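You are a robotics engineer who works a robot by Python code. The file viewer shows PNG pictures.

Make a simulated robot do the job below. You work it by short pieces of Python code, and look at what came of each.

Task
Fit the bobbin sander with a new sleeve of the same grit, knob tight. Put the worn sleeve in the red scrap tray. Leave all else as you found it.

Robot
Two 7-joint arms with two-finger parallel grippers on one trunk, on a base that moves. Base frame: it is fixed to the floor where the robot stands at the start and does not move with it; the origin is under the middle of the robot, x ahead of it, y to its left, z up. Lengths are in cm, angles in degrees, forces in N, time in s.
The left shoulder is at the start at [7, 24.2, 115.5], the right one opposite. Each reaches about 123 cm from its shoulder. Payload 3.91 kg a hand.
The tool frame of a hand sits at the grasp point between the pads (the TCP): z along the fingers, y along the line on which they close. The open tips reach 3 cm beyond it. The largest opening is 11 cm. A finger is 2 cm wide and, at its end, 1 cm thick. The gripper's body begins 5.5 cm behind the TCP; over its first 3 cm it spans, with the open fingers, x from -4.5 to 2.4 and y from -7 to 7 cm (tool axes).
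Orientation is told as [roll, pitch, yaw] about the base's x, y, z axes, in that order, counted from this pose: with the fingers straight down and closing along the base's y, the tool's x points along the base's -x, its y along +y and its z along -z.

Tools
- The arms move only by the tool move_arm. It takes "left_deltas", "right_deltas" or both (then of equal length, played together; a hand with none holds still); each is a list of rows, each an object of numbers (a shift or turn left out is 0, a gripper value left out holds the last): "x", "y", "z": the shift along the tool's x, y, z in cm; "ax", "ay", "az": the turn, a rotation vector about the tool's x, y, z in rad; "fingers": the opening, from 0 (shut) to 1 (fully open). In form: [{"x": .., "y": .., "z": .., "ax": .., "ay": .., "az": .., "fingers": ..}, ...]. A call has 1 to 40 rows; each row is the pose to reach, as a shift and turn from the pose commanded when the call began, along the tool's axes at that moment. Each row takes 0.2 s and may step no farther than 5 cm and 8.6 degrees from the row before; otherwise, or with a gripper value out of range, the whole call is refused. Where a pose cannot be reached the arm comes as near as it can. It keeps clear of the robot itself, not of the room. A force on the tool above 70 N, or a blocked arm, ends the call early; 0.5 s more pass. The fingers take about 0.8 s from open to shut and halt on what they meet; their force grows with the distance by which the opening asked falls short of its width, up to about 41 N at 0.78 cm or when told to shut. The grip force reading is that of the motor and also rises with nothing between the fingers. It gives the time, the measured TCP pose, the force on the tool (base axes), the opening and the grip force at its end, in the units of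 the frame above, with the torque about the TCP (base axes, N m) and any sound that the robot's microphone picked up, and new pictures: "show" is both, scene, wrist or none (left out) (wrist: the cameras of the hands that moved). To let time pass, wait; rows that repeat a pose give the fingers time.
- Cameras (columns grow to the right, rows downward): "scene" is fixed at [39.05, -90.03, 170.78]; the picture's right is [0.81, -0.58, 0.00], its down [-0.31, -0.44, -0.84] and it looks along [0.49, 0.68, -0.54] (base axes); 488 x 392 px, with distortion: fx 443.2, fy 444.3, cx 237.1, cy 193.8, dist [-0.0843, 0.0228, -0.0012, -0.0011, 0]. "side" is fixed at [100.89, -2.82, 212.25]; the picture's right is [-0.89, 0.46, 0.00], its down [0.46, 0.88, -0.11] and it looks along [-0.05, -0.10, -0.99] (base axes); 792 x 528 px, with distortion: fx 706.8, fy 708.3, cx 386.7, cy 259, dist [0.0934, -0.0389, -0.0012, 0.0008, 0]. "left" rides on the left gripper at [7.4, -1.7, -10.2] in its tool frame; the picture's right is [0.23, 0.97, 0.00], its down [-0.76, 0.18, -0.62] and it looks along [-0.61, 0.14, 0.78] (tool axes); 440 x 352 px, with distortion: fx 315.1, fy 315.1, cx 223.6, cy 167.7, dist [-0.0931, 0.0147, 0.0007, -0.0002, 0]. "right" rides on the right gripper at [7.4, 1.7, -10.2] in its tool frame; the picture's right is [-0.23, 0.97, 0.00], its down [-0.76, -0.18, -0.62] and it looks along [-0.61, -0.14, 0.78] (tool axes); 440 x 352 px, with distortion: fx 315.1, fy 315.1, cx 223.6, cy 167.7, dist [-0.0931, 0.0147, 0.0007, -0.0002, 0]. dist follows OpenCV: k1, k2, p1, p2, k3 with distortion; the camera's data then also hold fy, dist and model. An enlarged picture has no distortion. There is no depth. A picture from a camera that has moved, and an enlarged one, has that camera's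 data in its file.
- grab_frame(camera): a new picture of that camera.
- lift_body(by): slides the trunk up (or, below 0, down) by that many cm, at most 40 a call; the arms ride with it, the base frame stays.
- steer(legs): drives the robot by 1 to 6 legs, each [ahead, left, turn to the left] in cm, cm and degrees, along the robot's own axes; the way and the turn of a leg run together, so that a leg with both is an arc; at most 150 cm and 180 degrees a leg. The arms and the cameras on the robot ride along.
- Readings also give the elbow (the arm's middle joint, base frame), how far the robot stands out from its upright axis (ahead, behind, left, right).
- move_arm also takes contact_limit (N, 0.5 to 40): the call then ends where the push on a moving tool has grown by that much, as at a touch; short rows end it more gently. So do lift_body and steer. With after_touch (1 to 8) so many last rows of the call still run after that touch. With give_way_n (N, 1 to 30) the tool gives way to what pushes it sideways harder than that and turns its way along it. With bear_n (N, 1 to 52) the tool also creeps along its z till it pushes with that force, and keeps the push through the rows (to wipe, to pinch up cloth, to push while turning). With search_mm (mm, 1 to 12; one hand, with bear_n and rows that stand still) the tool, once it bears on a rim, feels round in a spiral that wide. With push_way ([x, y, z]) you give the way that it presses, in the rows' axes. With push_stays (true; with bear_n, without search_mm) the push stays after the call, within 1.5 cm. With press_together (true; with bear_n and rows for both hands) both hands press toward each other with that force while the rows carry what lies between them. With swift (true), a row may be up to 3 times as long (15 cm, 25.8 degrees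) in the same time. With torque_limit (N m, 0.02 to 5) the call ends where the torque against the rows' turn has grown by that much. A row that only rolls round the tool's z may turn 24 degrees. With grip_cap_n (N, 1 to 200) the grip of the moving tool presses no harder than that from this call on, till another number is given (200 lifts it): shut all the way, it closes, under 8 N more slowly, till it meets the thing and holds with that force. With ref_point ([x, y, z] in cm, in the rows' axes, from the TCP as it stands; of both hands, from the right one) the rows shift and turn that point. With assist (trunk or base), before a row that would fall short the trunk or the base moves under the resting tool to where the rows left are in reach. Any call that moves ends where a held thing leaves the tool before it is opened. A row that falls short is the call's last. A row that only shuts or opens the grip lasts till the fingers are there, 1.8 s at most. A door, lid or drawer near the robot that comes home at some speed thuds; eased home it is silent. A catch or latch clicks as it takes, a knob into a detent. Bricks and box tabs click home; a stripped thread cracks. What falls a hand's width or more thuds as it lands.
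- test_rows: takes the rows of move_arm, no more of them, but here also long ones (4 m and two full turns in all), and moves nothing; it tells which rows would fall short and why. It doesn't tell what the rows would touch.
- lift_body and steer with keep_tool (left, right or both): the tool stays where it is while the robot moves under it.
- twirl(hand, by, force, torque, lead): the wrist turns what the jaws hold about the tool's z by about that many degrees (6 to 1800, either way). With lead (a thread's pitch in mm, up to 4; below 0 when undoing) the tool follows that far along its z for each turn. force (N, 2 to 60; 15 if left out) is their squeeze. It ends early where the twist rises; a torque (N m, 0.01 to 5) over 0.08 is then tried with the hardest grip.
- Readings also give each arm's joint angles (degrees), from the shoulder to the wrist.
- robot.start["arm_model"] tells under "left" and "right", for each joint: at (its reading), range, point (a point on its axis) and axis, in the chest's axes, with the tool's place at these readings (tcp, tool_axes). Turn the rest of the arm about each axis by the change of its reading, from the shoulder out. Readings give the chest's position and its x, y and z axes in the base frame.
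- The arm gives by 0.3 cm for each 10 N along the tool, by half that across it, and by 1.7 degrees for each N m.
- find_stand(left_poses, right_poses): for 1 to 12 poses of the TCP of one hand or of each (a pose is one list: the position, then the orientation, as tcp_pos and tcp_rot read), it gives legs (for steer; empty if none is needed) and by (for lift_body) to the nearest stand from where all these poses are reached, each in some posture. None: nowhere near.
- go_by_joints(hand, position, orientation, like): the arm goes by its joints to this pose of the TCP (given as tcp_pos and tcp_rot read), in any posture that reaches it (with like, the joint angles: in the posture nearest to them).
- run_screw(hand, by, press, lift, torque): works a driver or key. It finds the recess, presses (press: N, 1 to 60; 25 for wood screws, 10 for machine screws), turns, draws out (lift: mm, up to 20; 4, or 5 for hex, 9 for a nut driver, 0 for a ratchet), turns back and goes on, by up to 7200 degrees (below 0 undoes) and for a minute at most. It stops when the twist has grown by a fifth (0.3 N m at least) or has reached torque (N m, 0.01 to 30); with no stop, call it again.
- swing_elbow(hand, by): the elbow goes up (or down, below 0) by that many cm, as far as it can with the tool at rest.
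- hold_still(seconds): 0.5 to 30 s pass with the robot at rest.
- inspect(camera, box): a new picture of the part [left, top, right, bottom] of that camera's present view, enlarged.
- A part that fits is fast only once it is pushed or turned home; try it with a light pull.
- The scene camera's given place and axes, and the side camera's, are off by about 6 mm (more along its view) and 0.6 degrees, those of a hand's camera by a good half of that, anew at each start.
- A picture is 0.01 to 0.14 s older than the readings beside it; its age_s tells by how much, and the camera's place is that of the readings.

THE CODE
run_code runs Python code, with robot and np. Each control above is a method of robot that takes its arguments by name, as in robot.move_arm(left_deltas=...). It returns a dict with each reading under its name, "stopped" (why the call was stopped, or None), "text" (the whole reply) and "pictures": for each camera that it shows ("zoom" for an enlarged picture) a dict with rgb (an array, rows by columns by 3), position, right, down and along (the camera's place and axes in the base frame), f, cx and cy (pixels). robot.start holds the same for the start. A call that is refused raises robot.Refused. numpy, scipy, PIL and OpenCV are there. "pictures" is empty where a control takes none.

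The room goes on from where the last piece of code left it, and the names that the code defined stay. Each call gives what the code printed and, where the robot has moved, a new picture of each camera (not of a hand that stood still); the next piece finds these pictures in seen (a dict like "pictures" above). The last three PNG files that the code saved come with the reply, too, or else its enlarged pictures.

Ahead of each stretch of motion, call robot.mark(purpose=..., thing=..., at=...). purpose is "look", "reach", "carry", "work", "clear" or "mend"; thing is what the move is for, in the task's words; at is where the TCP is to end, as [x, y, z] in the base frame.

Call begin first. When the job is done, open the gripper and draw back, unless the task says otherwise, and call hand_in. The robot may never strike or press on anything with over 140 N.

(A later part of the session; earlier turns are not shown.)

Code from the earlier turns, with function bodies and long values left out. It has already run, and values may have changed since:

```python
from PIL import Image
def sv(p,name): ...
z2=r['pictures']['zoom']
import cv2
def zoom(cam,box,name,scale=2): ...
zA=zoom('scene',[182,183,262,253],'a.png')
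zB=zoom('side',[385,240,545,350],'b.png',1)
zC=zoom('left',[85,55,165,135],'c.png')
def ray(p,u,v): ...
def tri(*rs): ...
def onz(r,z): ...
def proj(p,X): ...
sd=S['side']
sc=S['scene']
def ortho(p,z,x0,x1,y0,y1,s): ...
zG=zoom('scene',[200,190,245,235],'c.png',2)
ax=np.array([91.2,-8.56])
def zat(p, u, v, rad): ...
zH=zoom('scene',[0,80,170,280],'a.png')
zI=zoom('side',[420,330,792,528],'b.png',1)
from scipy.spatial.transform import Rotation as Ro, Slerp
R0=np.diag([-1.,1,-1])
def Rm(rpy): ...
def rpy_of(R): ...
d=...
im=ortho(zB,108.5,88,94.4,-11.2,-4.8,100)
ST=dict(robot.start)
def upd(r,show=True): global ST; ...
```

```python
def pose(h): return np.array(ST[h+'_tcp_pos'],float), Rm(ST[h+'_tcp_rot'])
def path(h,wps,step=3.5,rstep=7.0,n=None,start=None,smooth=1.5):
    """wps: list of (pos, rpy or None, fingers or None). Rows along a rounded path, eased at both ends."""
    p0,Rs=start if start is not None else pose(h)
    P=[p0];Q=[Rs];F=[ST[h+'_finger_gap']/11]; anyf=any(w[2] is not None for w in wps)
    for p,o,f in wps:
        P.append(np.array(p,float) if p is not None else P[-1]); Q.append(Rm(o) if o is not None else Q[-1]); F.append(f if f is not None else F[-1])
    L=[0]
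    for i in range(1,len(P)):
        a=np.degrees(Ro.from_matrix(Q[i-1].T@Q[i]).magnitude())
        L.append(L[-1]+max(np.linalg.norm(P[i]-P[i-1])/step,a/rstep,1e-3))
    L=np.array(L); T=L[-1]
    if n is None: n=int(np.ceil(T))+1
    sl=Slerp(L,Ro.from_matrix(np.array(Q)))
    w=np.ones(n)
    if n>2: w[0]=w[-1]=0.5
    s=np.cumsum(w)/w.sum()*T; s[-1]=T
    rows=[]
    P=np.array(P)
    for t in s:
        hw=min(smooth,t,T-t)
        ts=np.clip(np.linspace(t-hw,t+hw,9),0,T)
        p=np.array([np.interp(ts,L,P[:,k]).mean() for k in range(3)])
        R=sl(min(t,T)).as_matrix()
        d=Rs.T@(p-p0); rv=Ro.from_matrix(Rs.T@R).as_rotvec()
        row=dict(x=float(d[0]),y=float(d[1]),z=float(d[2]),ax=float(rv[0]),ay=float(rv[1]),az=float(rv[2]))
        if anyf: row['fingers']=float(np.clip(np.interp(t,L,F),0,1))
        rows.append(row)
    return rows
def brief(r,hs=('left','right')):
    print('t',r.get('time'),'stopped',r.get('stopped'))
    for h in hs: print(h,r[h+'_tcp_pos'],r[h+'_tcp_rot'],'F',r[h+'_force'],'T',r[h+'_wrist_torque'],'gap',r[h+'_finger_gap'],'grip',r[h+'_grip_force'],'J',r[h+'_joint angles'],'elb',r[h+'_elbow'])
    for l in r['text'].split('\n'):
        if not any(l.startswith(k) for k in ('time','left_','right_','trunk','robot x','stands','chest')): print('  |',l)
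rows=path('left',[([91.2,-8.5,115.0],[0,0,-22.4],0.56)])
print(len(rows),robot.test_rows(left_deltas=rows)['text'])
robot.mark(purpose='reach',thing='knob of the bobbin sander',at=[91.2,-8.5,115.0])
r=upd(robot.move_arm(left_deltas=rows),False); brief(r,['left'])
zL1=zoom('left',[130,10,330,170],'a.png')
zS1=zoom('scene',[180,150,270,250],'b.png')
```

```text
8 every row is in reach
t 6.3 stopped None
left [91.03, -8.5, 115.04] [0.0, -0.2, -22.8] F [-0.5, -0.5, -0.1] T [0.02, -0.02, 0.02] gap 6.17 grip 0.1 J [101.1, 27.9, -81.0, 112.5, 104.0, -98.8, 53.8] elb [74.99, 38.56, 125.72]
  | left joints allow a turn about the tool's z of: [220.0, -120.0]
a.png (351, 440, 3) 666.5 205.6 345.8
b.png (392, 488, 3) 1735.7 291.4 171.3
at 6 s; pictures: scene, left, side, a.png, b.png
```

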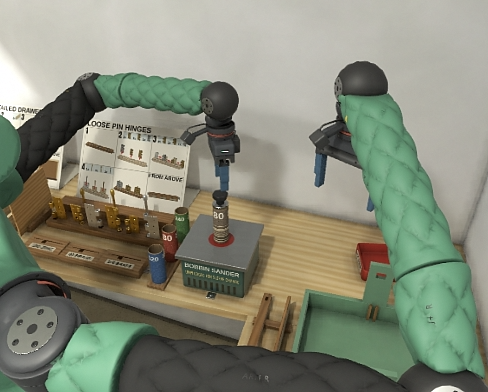

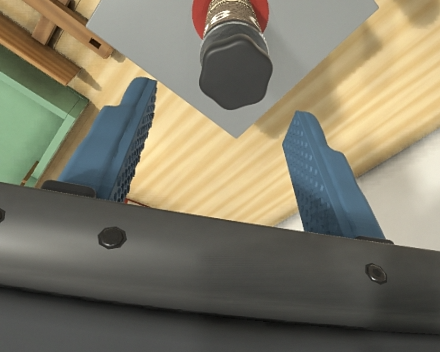

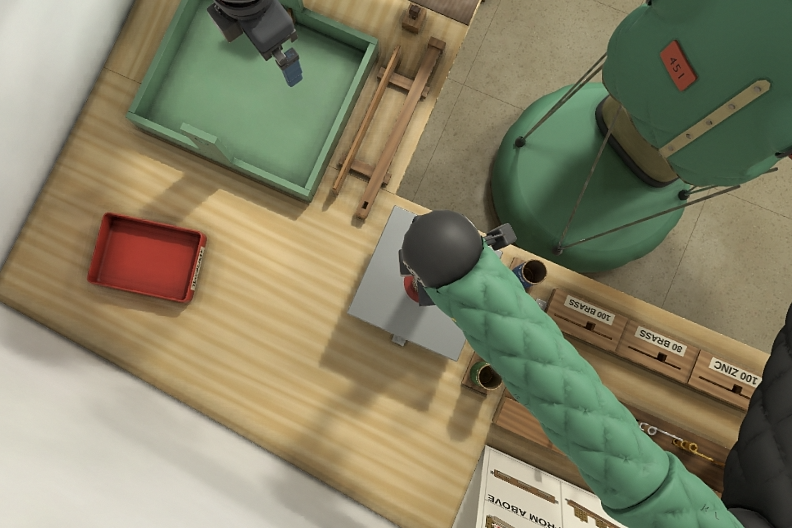

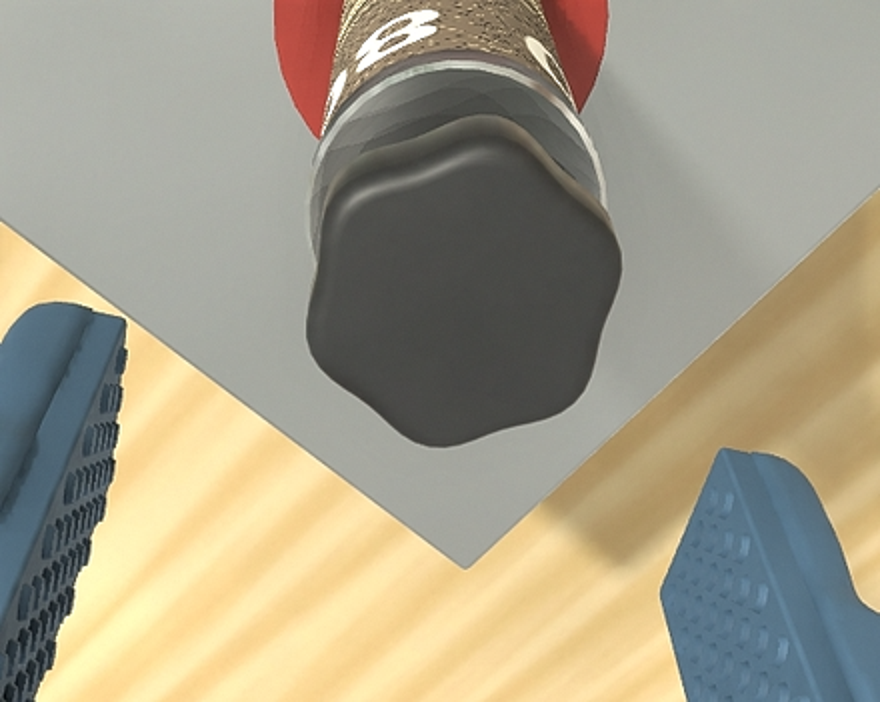

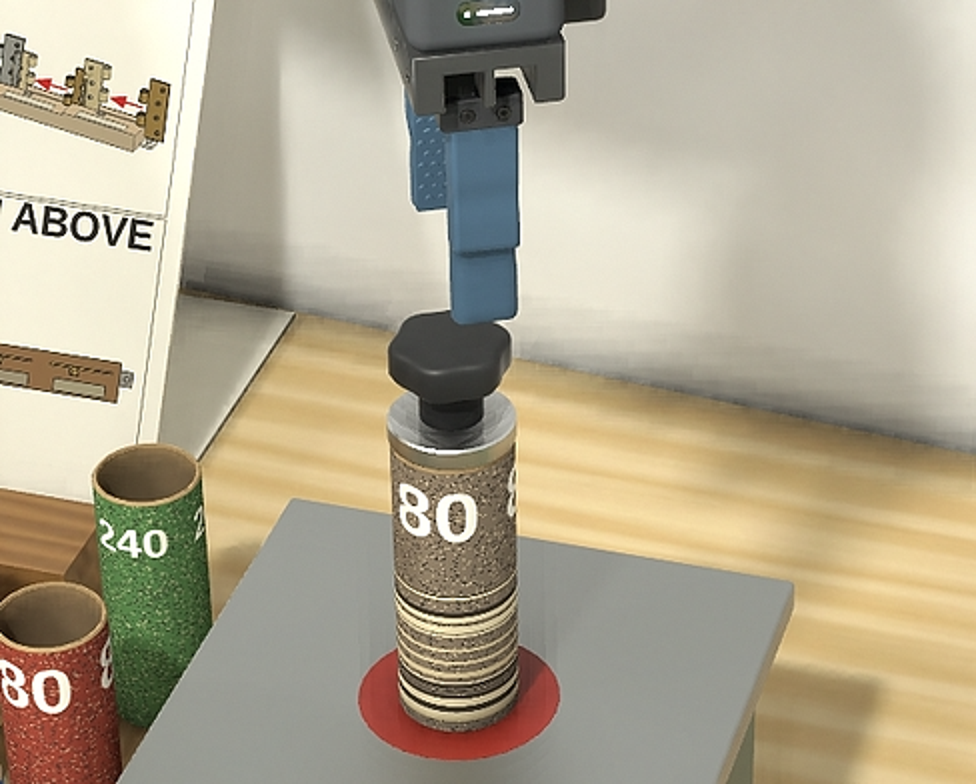

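```python
p,R=pose('left')
g=ST['left_finger_gap']/2
for x in (1,-1):
    for y in (-g,g):
        X=p+R@np.array([x,y,3]); print((x,round(y,2)),'left',(proj(zL1,X)*2).round(0),'scene',(proj(zS1,X)*2).round(0), 'outer scene',(proj(zS1,p+R@np.array([x,y+np.sign(y)*1,3]))*2).round(0))
# knob lobes on plane
lob=[(487,128),(622,258),(586,402),(442,447),(307,332),(335,178)]
for z in (108.0,108.4,108.8):
    Q=np.array([onz(ray(zL1,u/2,v/2),z) for u,v in lob]); c=Q.mean(0); print(z,c.round(2),np.linalg.norm(Q-c,axis=1).round(2),np.degrees(np.arctan2(*(Q-c)[:,1::-1].T)).round(0))
print('table corner', onz(ray(zL1,467/2,569/2),93.4), tri(ray(zL1,467/2,569/2),ray(z2,140,294)),tri(ray(zL1,467/2,569/2),ray(zS1,795/2,583/2)))
print('knob',tri(ray(zL1,466/2,292/2),ray(zS1,450/2,344/2)),tri(ray(zL1,466/2,292/2),ray(zB,235,164)))
def draw(p,pts,name,scale=2,col=(255,0,255)):
    im=np.array(Image.fromarray(p['rgb']).resize((p['rgb'].shape[1]*scale,p['rgb'].shape[0]*scale),Image.BICUBIC))
    for X in pts:
        u,v=(proj(p,X)+0.5)*scale-0.5; cv2.circle(im,(int(round(u)),int(round(v))),1,col,-1)
    Image.fromarray(im).save(name)
def circ(c,rad,n=48): return [np.array(c)+rad*np.array([np.cos(a),np.sin(a),0]) for a in np.linspace(0,2*np.pi,n,endpoint=False)]
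```

```text
(1, -3.08) left [155. 353.] scene [412. 308.] outer scene [418. 325.]
(1, 3.08) left [707. 471.] scene [379. 212.] outer scene [373. 197.]
(-1, -3.08) left [136. 513.] scene [474. 301.] outer scene [480. 317.]
(-1, 3.08) left [647. 614.] scene [438. 205.] outer scene [432. 190.]
108.0 [ 90.52  -7.79 108.  ] [2.18 2.13 2.33 2.26 2.18 2.29] [ 164.   95.   39.  -16.  -87. -143.]
108.4 [ 90.36  -7.78 108.4 ] [2.13 2.08 2.28 2.2  2.13 2.23] [ 164.   95.   39.  -16.  -87. -143.]
108.8 [ 90.19  -7.77 108.8 ] [2.08 2.03 2.22 2.15 2.08 2.18] [ 164.   95.   39.  -16.  -87. -143.]
table corner [104.48  -9.29  93.4 ] (array([104.75,  -9.53,  93.  ]), [0.21, 0.21]) (array([105.87,  -9.47,  92.41]), [0.62, 0.62])
knob (array([ 91.38,  -8.  , 107.77]), [0.81, 0.81]) (array([ 90.64,  -8.04, 107.59]), [0.27, 0.27])
at 6 s; pictures: none, as the robot has not moved
```

```python
def corr_rot(p,obs,X):
    """rotation (in camera axes) that takes the ray through obs to the direction of X"""
    o,d=ray(p,*obs); t=np.array(X)-o; t/=np.linalg.norm(t)
    C=np.array([p['right'],p['down'],p['along']]); a=C@d; b=C@t
    return Ro.from_rotvec(np.cross(a,b)).as_matrix()
def fix(p,M,dt=None):
    C=np.array([p['right'],p['down'],p['along']]); q=dict(p)
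    if dt is not None: q['position']=p['position']+C.T@dt
    C2=(C.T@M).T; q['right'],q['down'],q['along']=C2; return q
Xt=p+R@np.array([0,-g-1,3])
Msc=corr_rot(zS1,(485/2,319.5/2),Xt)
zS1c=fix(zS1,Msc)
Xm=p+R@np.array([1,0,3])
Ml=corr_rot(zL1,(424.5/2,386/2),Xm)
o,d=ray(zL1,424.5/2,386/2); e=(Xm-o)-d*((Xm-o)@d); Cl=np.array([zL1['right'],zL1['down'],zL1['along']]); dtl=Cl@e; print('dtl',dtl)
for nm,q in [('raw',zL1),('rot',fix(zL1,Ml)),('trans',fix(zL1,np.eye(3),dtl))]:
    Q=np.array([ray(q,u/2,v/2)[1] for u,v in lob])
    zz=108.3
    Qp=np.array([onz(ray(q,u/2,v/2),zz) for u,v in lob]); c=Qp.mean(0); rr=(q['position'],(c-q['position'])/np.linalg.norm(c-q['position']))
    print(nm,c.round(2),'knob',tri(rr,ray(zS1c,450/2,350/2)),'corner',tri(ray(q,467/2,569/2),ray(zS1c,795/2,583/2)))
print('side/scene',tri(ray(zS1c,450/2,344/2),ray(zB,235,164)),tri(ray(zS1c,795/2,583/2),ray(z2,140,294)))
print('red sleeve',tri(ray(zS1c,53/2,617/2),ray(zB,623,399)),tri(ray(zS1c,53/2,617/2),ray(zC,337/2,492/2)))
```

```text
dtl [0.16480212 0.28759554 0.06428907]
raw [ 90.4   -7.78 108.3 ] knob (array([ 90.72,  -7.84, 107.99]), [0.18, 0.18]) corner (array([104.74,  -9.32,  93.18]), [0.1, 0.1])
rot [ 90.83  -7.64 108.3 ] knob (array([ 91.02,  -7.65, 107.87]), [0.01, 0.01]) corner (array([105.37,  -8.98,  93.03]), [0.29, 0.29])
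trans [ 90.74  -7.67 108.3 ] knob (array([ 90.95,  -7.69, 107.89]), [0.05, 0.05]) corner (array([104.98,  -9.19,  93.12]), [0.05, 0.05])
side/scene (array([ 90.71,  -8.24, 108.54]), [0.04, 0.04]) (array([104.66,  -9.66,  93.51]), [0.09, 0.09])
red sleeve (array([81.1 ,  4.49, 93.57]), [0.04, 0.04]) (array([81.11,  4.7 , 93.29]), [0.15, 0.15])
at 6 s; pictures: none, as the robot has not moved
```

```python
robot.mark(purpose='reach',thing='knob of the bobbin sander',at=[90.9,-7.7,108.9])
rows=path('left',[([90.9,-7.7,112.5],[0,0,-22.0],0.54),([90.9,-7.7,108.9],None,0.5)],step=2.0)
last=dict(rows[-1]); last['fingers']=0.0
r=upd(robot.move_arm(left_deltas=rows+[last],grip_cap_n=15),False); brief(r,['left'])
zL2=zoom('left',[130,50,330,210],'a.png')
zS2=zoom('scene',[190,170,255,235],'b.png')
```

```text
t 9.5 stopped None
left [90.77, -7.85, 108.92] [0.0, 0.2, -21.8] F [-1.1, -5.9, 1.0] T [0.02, -0.03, 0.05] gap 4.04 grip 12.4 J [98.1, 29.2, -84.0, 114.7, 100.3, -95.9, 54.9] elb [74.71, 39.64, 122.63]
  | left joints allow a turn about the tool's z of: [220.0, -120.0]
a.png (351, 440, 3) 675.9 205.6 258.9
b.png (392, 488, 3) 2673.4 332.1 143.3
at 10 s; pictures: scene, left, side, a.png, b.png
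```

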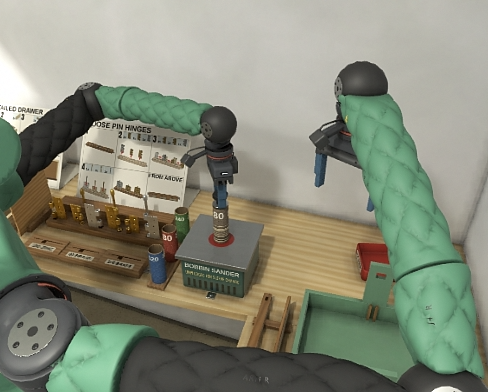

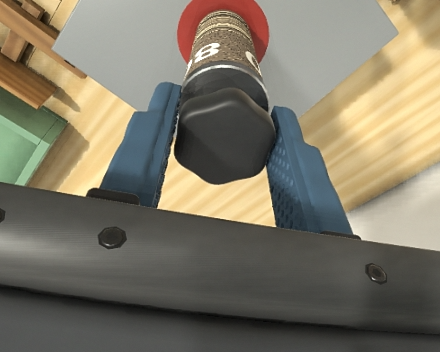

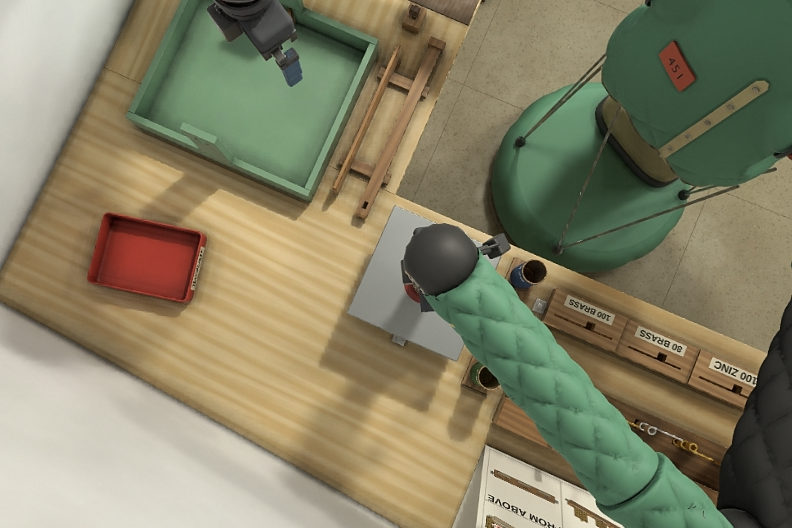

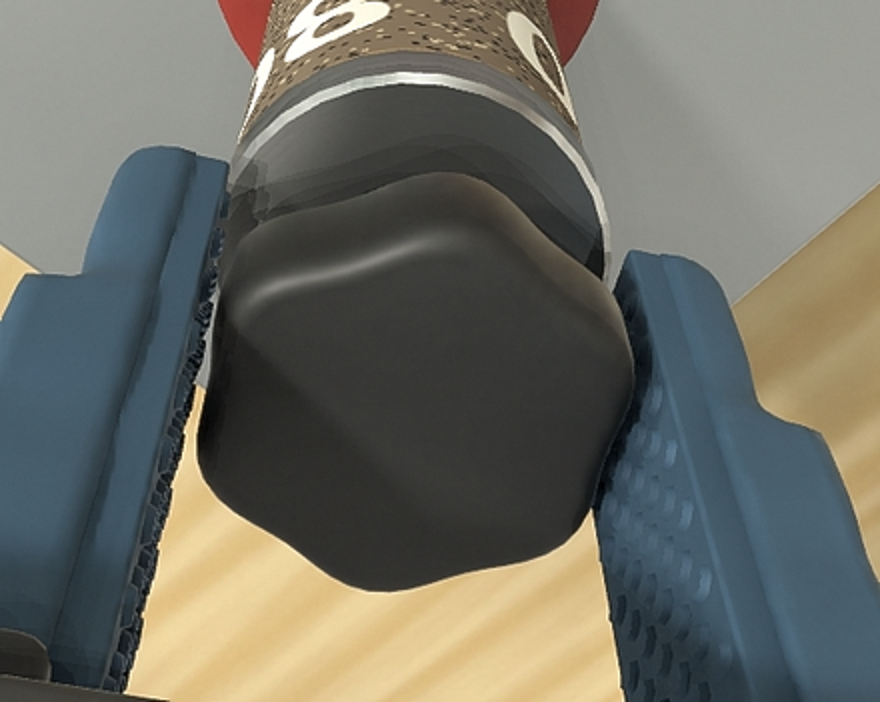

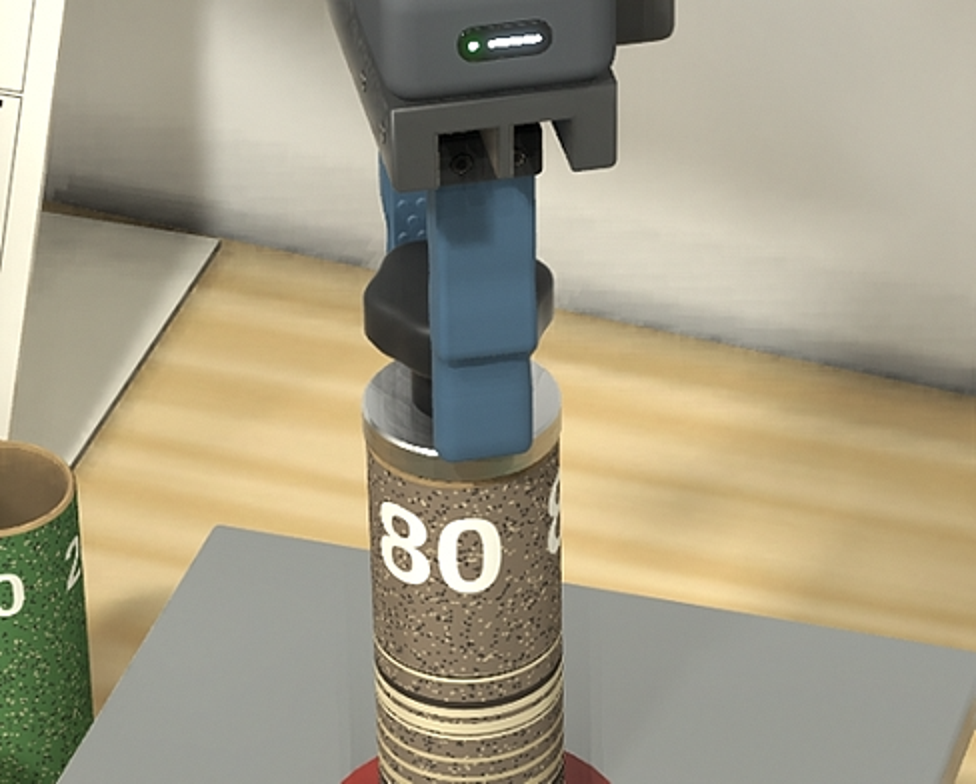

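```python
robot.mark(purpose='work',thing='knob of the bobbin sander',at=[90.8,-7.87,109.0])
rows=[dict(y=-0.1,fingers=0.0)]
for a in (4,8,14,22,32,44,58,74,90):
    rows.append(dict(y=-0.1,z=-0.15*a/360,az=-np.radians(a),fingers=0.0))
r=upd(robot.move_arm(left_deltas=rows,grip_cap_n=200,torque_limit=1.2),False); brief(r,['left'])
zL3=zoom('left',[130,50,330,210],'a.png')
zS3=zoom('scene',[190,170,255,235],'b.png')
```

```text
t 11.9 stopped None
left [90.78, -7.89, 108.96] [0.0, 0.2, 68.0] F [2.5, -5.7, 1.1] T [-0.01, -0.03, -0.02] gap 3.97 grip 40.9 J [102.7, 29.6, -89.4, 114.9, 102.5, -91.2, 143.7] elb [74.07, 39.61, 126.46]
  | left joints allow a turn about the tool's z of: [310.0, -30.0]
a.png (351, 440, 3) 675.9 205.6 258.9
b.png (392, 488, 3) 2673.4 332.1 143.3
at 12 s; pictures: scene, left, side, a.png, b.png
```

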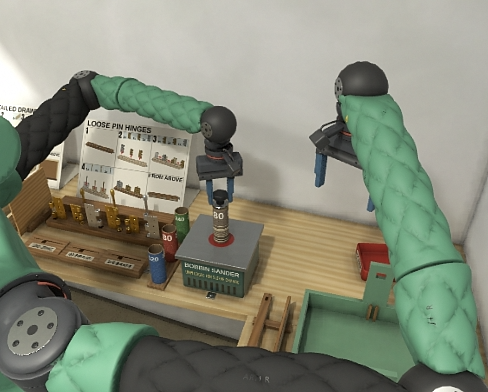

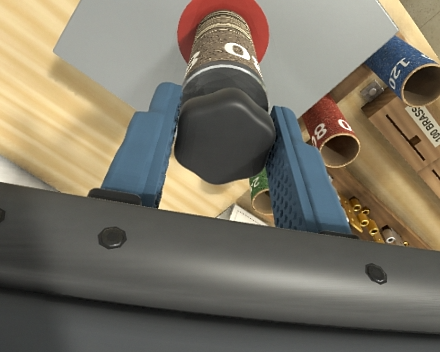

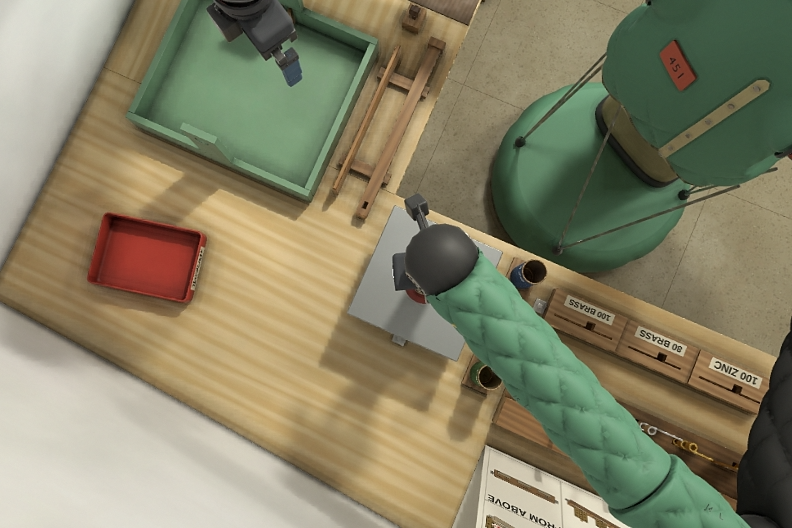

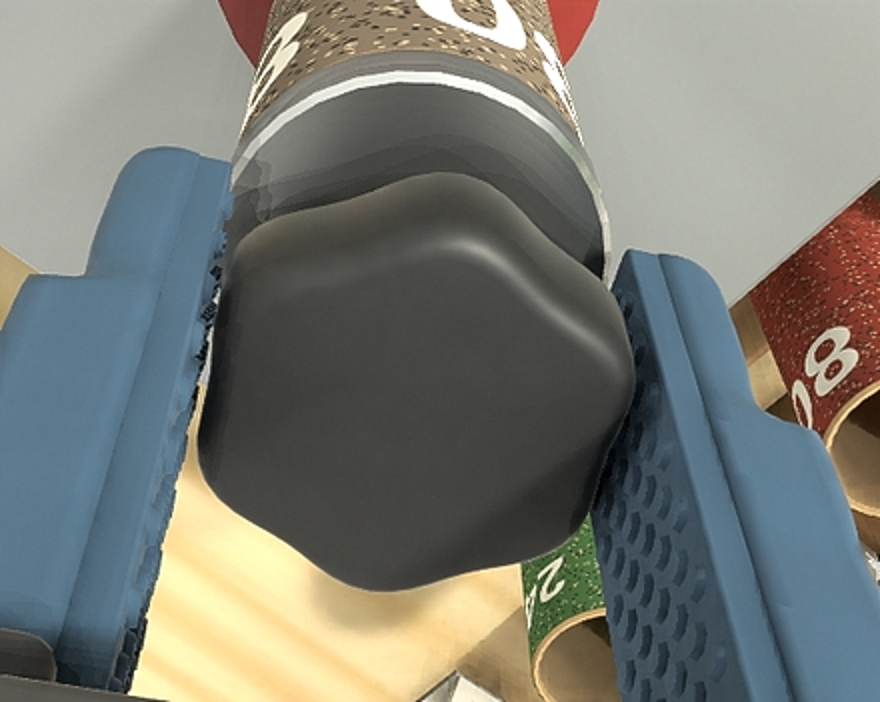

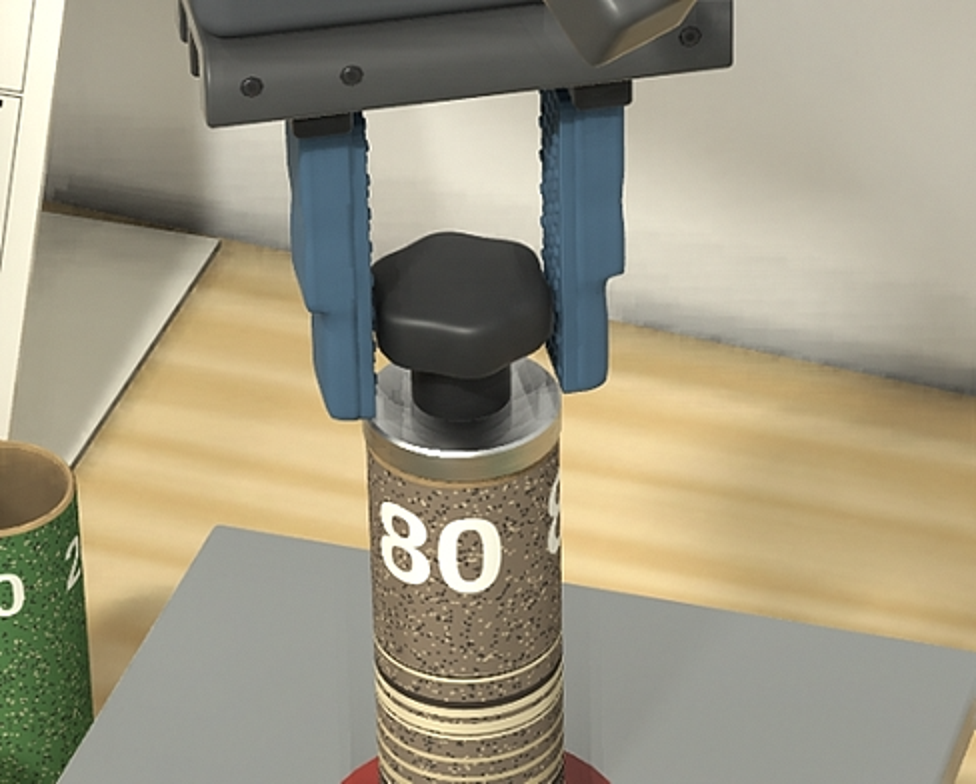

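```python
robot.mark(purpose='work',thing='knob of the bobbin sander',at=[90.8,-7.89,109.7])
r=upd(robot.twirl(hand='left',by=-1800,force=20,lead=-1.5),False); brief(r,['left'])
zL4=zoom('left',[130,50,330,210],'a.png')
zS4=zoom('scene',[190,170,255,235],'b.png')
```

```text
t 81.5 stopped None
left [90.88, -8.01, 109.23] [-0.1, 0.0, 79.2] F [0.3, -0.5, 1.1] T [0.03, -0.01, 0.01] gap 6.16 grip 0.1 J [85.2, 26.6, -69.9, 114.9, 93.1, -107.8, 157.3] elb [76.37, 38.07, 113.19]
  | fingers rolled: -910.0
  | strokes: 6
a.png (351, 440, 3) 675.9 205.6 258.9
b.png (392, 488, 3) 2673.4 332.1 143.3
at 82 s; pictures: scene, left, side, a.png, b.png
```

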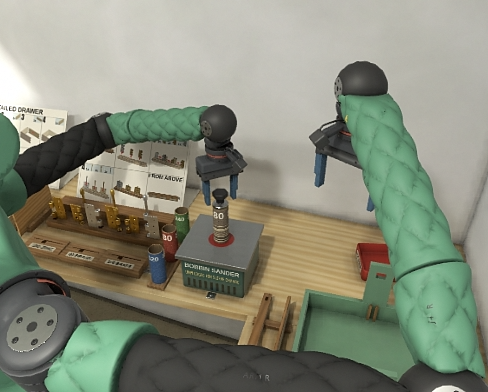

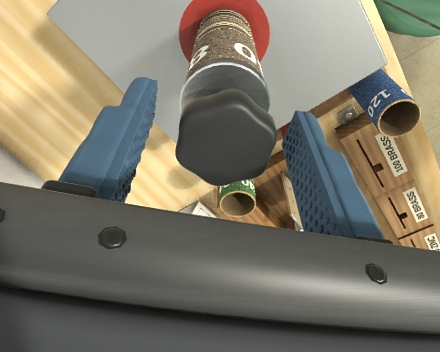

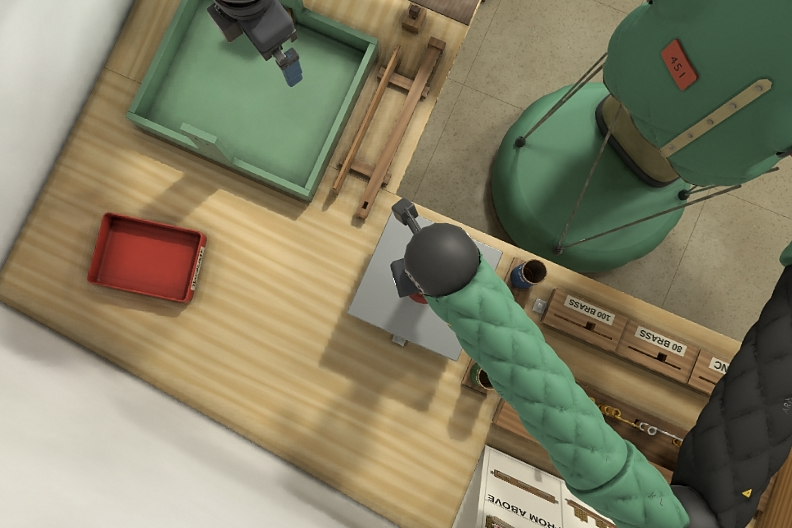

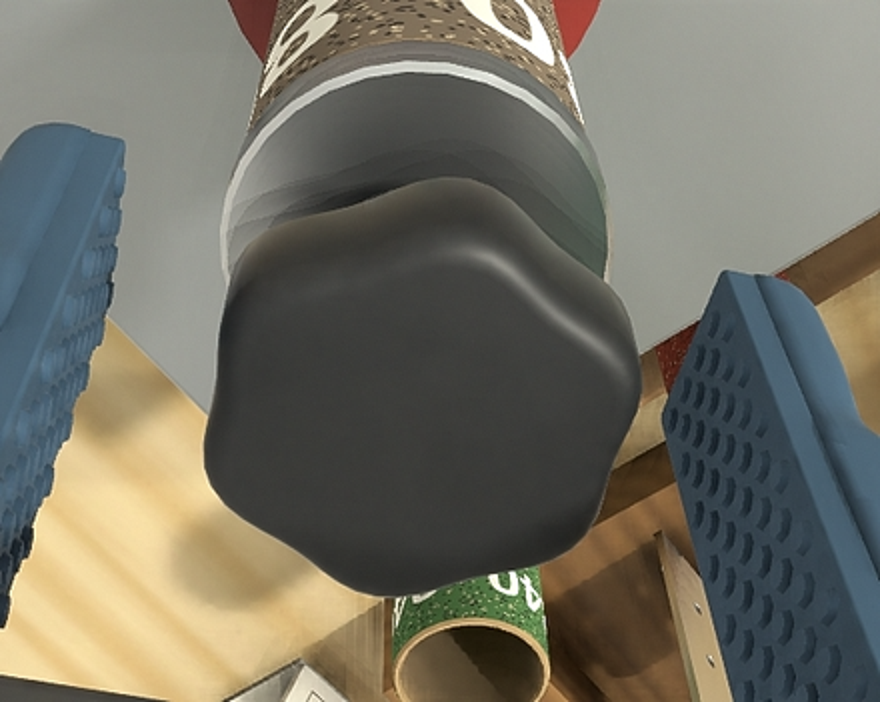

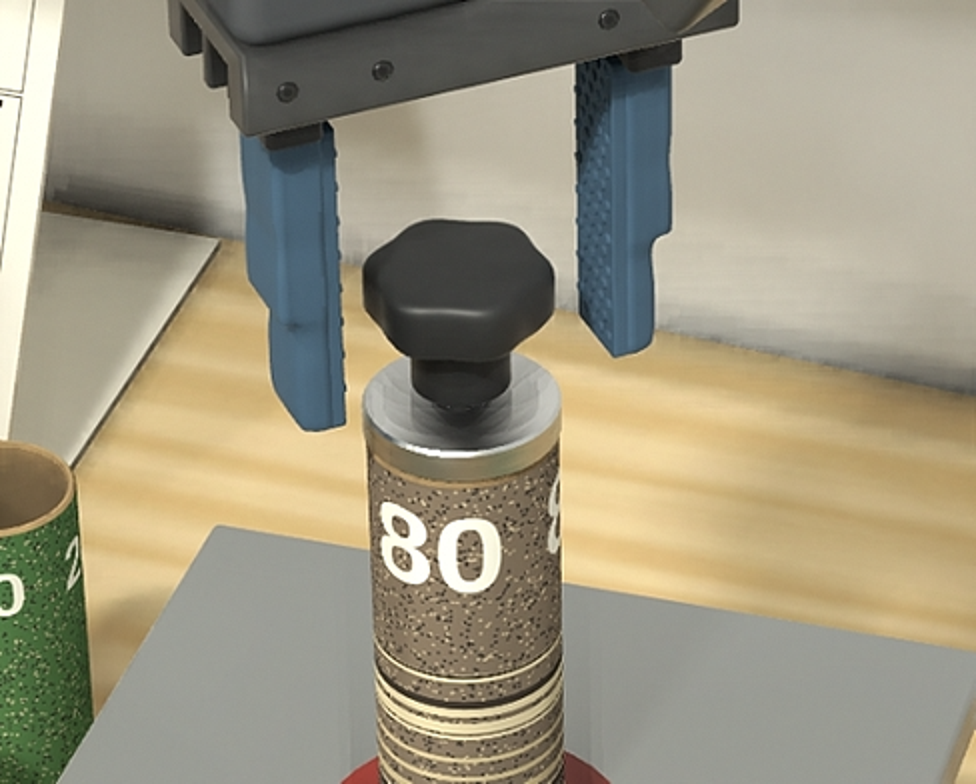

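```python
robot.mark(purpose='work',thing='knob of the bobbin sander',at=[90.83,-7.98,109.35])
r=upd(robot.swing_elbow(hand='left',by=16),False); brief(r,['left'])
def roll_rows(deg,dz=0,d=(0,0),f=None,step=23.5):
    n=int(np.ceil(abs(deg)/step))+1
    w=np.ones(n); w[0]=w[-1]=0.5; s=np.cumsum(w)/w.sum()
    rows=[]
    for t in s:
        rv=Ro.from_rotvec([0,0,np.radians(deg*t)]).as_rotvec()
        row=dict(x=d[0]*t,y=d[1]*t,z=dz*t,az=float(np.radians(deg*t)))
        if f is not None: row['fingers']=f
        rows.append(row)
    return rows
p,R=pose('left'); d=R.T@(np.array([90.83,-7.98,109.33])-p)
rows=roll_rows(240,d[2],d[:2],0.47)
print(robot.test_rows(left_deltas=rows)['text'])
r=upd(robot.move_arm(left_deltas=rows),False); brief(r,['left'])
```

```text
t 83.0 stopped None
left [90.84, -8.05, 109.27] [-0.1, -0.1, 79.2] F [0.0, 0.2, 0.1] T [0.01, -0.03, 0.02] gap 6.16 grip 0.0 J [104.5, 29.3, -91.6, 114.8, 103.2, -89.5, 154.6] elb [73.6, 39.8, 128.16]
every row is in reach
t 85.9 stopped None
left [90.78, -7.87, 109.31] [-0.2, 0.1, -160.9] F [0.2, 0.0, 0.3] T [0.05, 0.01, 0.01] gap 5.14 grip 0.1 J [93.1, 28.5, -78.6, 114.9, 97.3, -100.5, -83.5] elb [75.51, 39.14, 119.33]
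  | left joints allow a turn about the tool's z of: [80.0, -260.0]
at 86 s; pictures: scene, left, side
```

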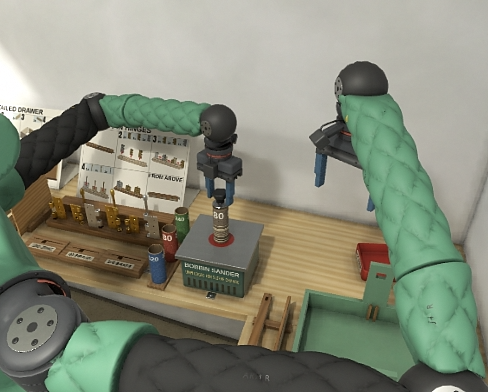

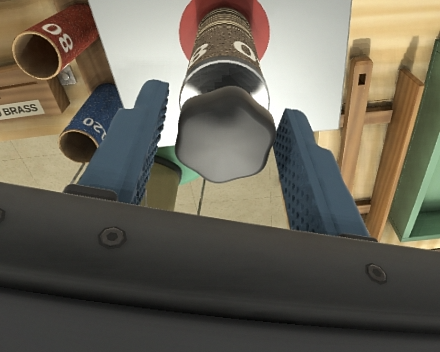

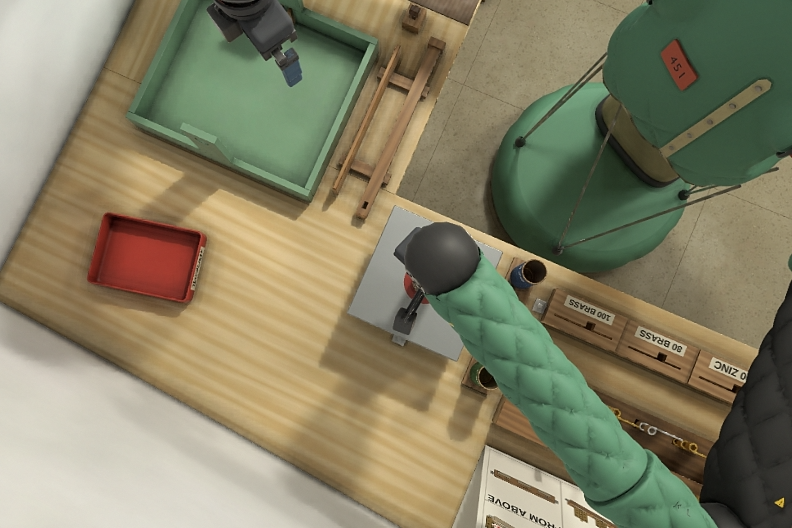

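```python
total=1000
def undo_stroke(deg=240):
    global total
    dz=-0.15*deg/360
    rows=[dict(fingers=0.0)]+roll_rows(-deg,dz,f=0.0)
    e=dict(rows[-1]); e['z']=dz-0.2
    r=upd(robot.move_arm(left_deltas=rows+[e,e,e],grip_cap_n=25,torque_limit=0.8),False); brief(r,['left']); total+=deg
    return r
robot.mark(purpose='work',thing='knob of the bobbin sander',at=[90.8,-7.9,109.6])
r=undo_stroke()
zS5=zoom('scene',[190,170,255,235],'b.png')
```

```text
t 89.8 stopped None
left [90.82, -7.84, 109.42] [0.0, 0.1, 79.5] F [1.9, -1.7, -5.7] T [0.06, 0.14, -0.03] gap 4.05 grip 23.6 J [104.7, 29.4, -91.4, 114.9, 103.6, -89.8, 154.8] elb [73.68, 40.07, 128.14]
  | left joints allow a turn about the tool's z of: [320.0, -20.0]
b.png (392, 488, 3) 2673.4 332.1 143.3
at 90 s; pictures: scene, left, side, b.png
```

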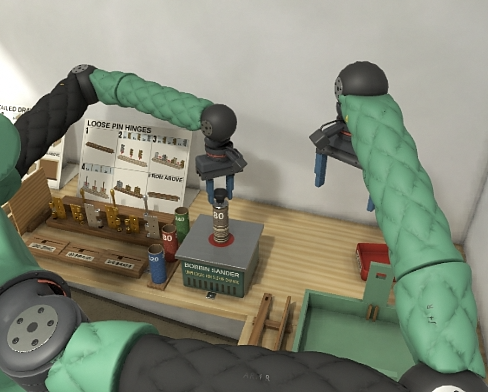

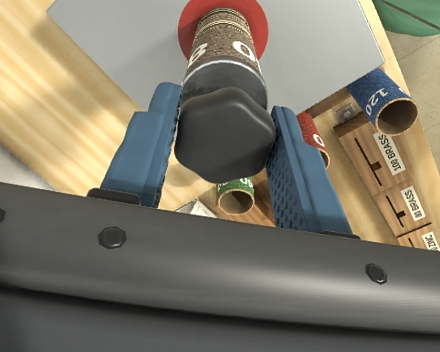

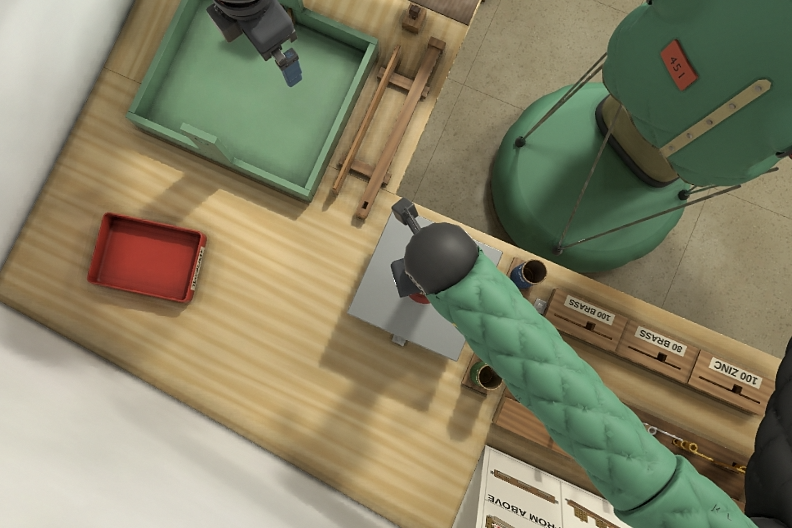

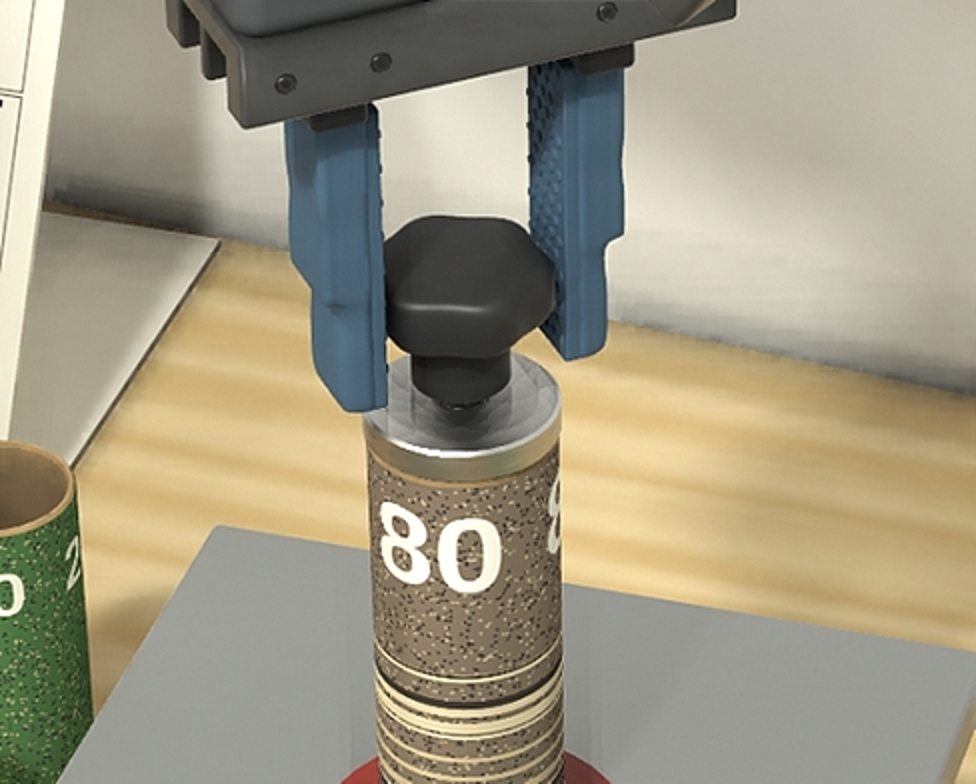

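```python
def back_stroke(deg=300,dz=0.2):
    rows=[dict(z=dz,fingers=0.47)]+[dict(r_,z=dz) for r_ in roll_rows(deg,0,f=0.47)]
    rows=[dict(z=dz,fingers=0.47)]+rows
    r=upd(robot.move_arm(left_deltas=rows),False); return r
robot.mark(purpose='work',thing='knob of the bobbin sander',at=[90.8,-7.9,110.0])
for i in range(3):
    r=back_stroke(); print('back',r['stopped'],r['left_tcp_pos'],r['left_tcp_rot'],r['left_finger_gap'],r['left_elbow'])
    if r['stopped']: break
    r=undo_stroke(300)
    if r['stopped'] or r['left_force'][2]>-3: break
print(total)
zS5=zoom('scene',[190,170,255,235],'b.png')
```

```text
back None [90.86, -7.73, 109.42] [0.2, 0.0, 139.3] 5.09 [75.12, 39.63, 120.35]
t 97.8 stopped None
left [90.77, -7.8, 109.88] [-0.1, 0.2, 79.6] F [-0.5, 3.2, -1.9] T [0.06, -0.03, -0.01] gap 4.03 grip 22.3 J [110.4, 29.1, -97.7, 114.8, 106.6, -84.5, 153.5] elb [72.55, 39.26, 132.81]
  | left joints allow a turn about the tool's z of: [320.0, -20.0]
1540
b.png (392, 488, 3) 2673.4 332.1 143.3
at 98 s; pictures: scene, left, side, b.png
```

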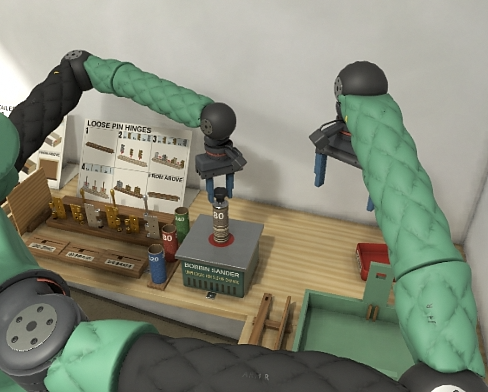

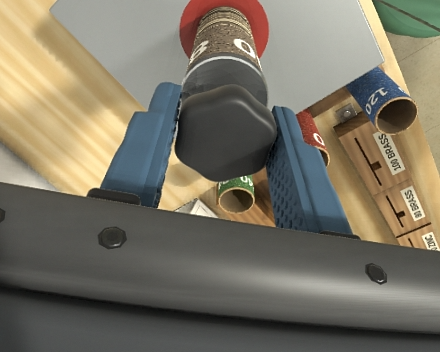

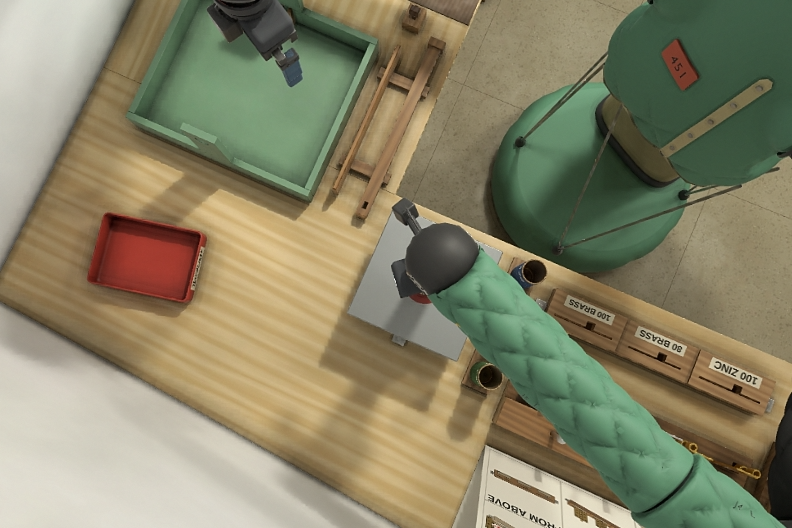

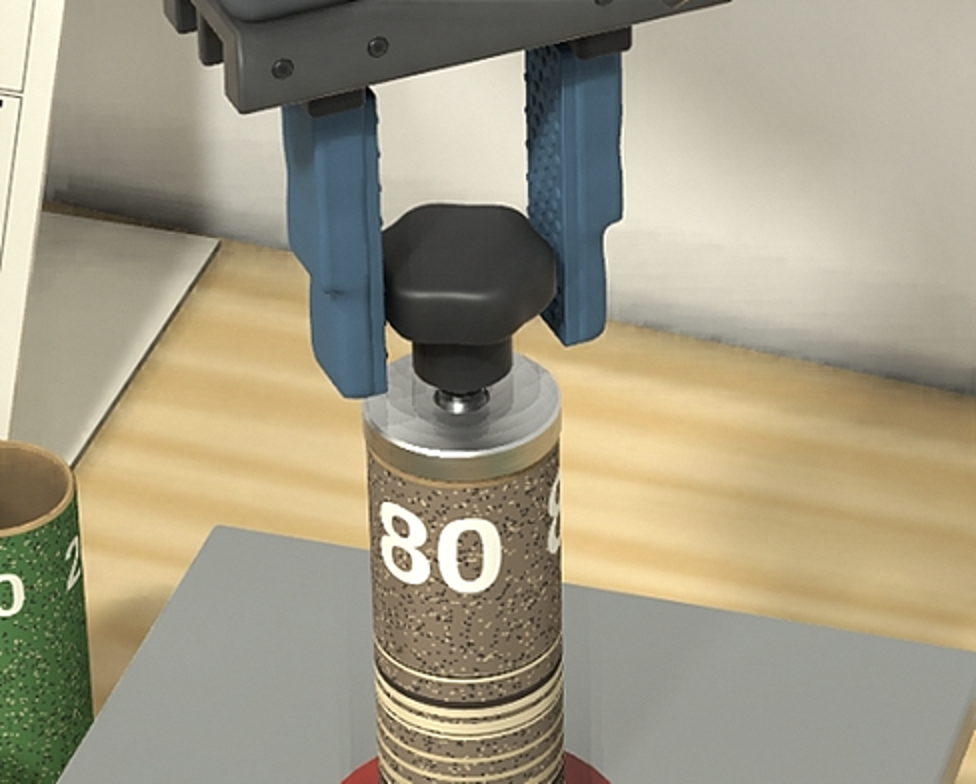

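```python
knob_free=pose('left'); knob_free_rot=list(ST['left_tcp_rot'])
robot.mark(purpose='carry',thing='knob of the bobbin sander',at=[90.8,-7.8,113.4])
rows=[dict(z=-z) for z in (0.3,0.8,1.5,2.5,3.5)]
r=upd(robot.move_arm(left_deltas=rows,contact_limit=8),False); brief(r,['left'])
zS6=zoom('scene',[190,160,255,225],'b.png')
zL6=zoom('left',[130,10,330,190],'a.png')
```

```text
t 99.7 stopped None
left [90.91, -7.71, 113.24] [-0.2, 0.4, 79.1] F [-0.5, -0.6, -0.4] T [-0.01, 0.02, 0.01] gap 4.03 grip 21.8 J [112.6, 29.1, -96.4, 113.7, 109.5, -86.1, 152.3] elb [71.47, 38.95, 134.28]
  | left joints allow a turn about the tool's z of: [320.0, -20.0]
b.png (392, 488, 3) 2673.4 332.1 203.6
a.png (351, 440, 3) 594.2 207.1 308.2
at 100 s; pictures: scene, left, side, b.png, a.png
```

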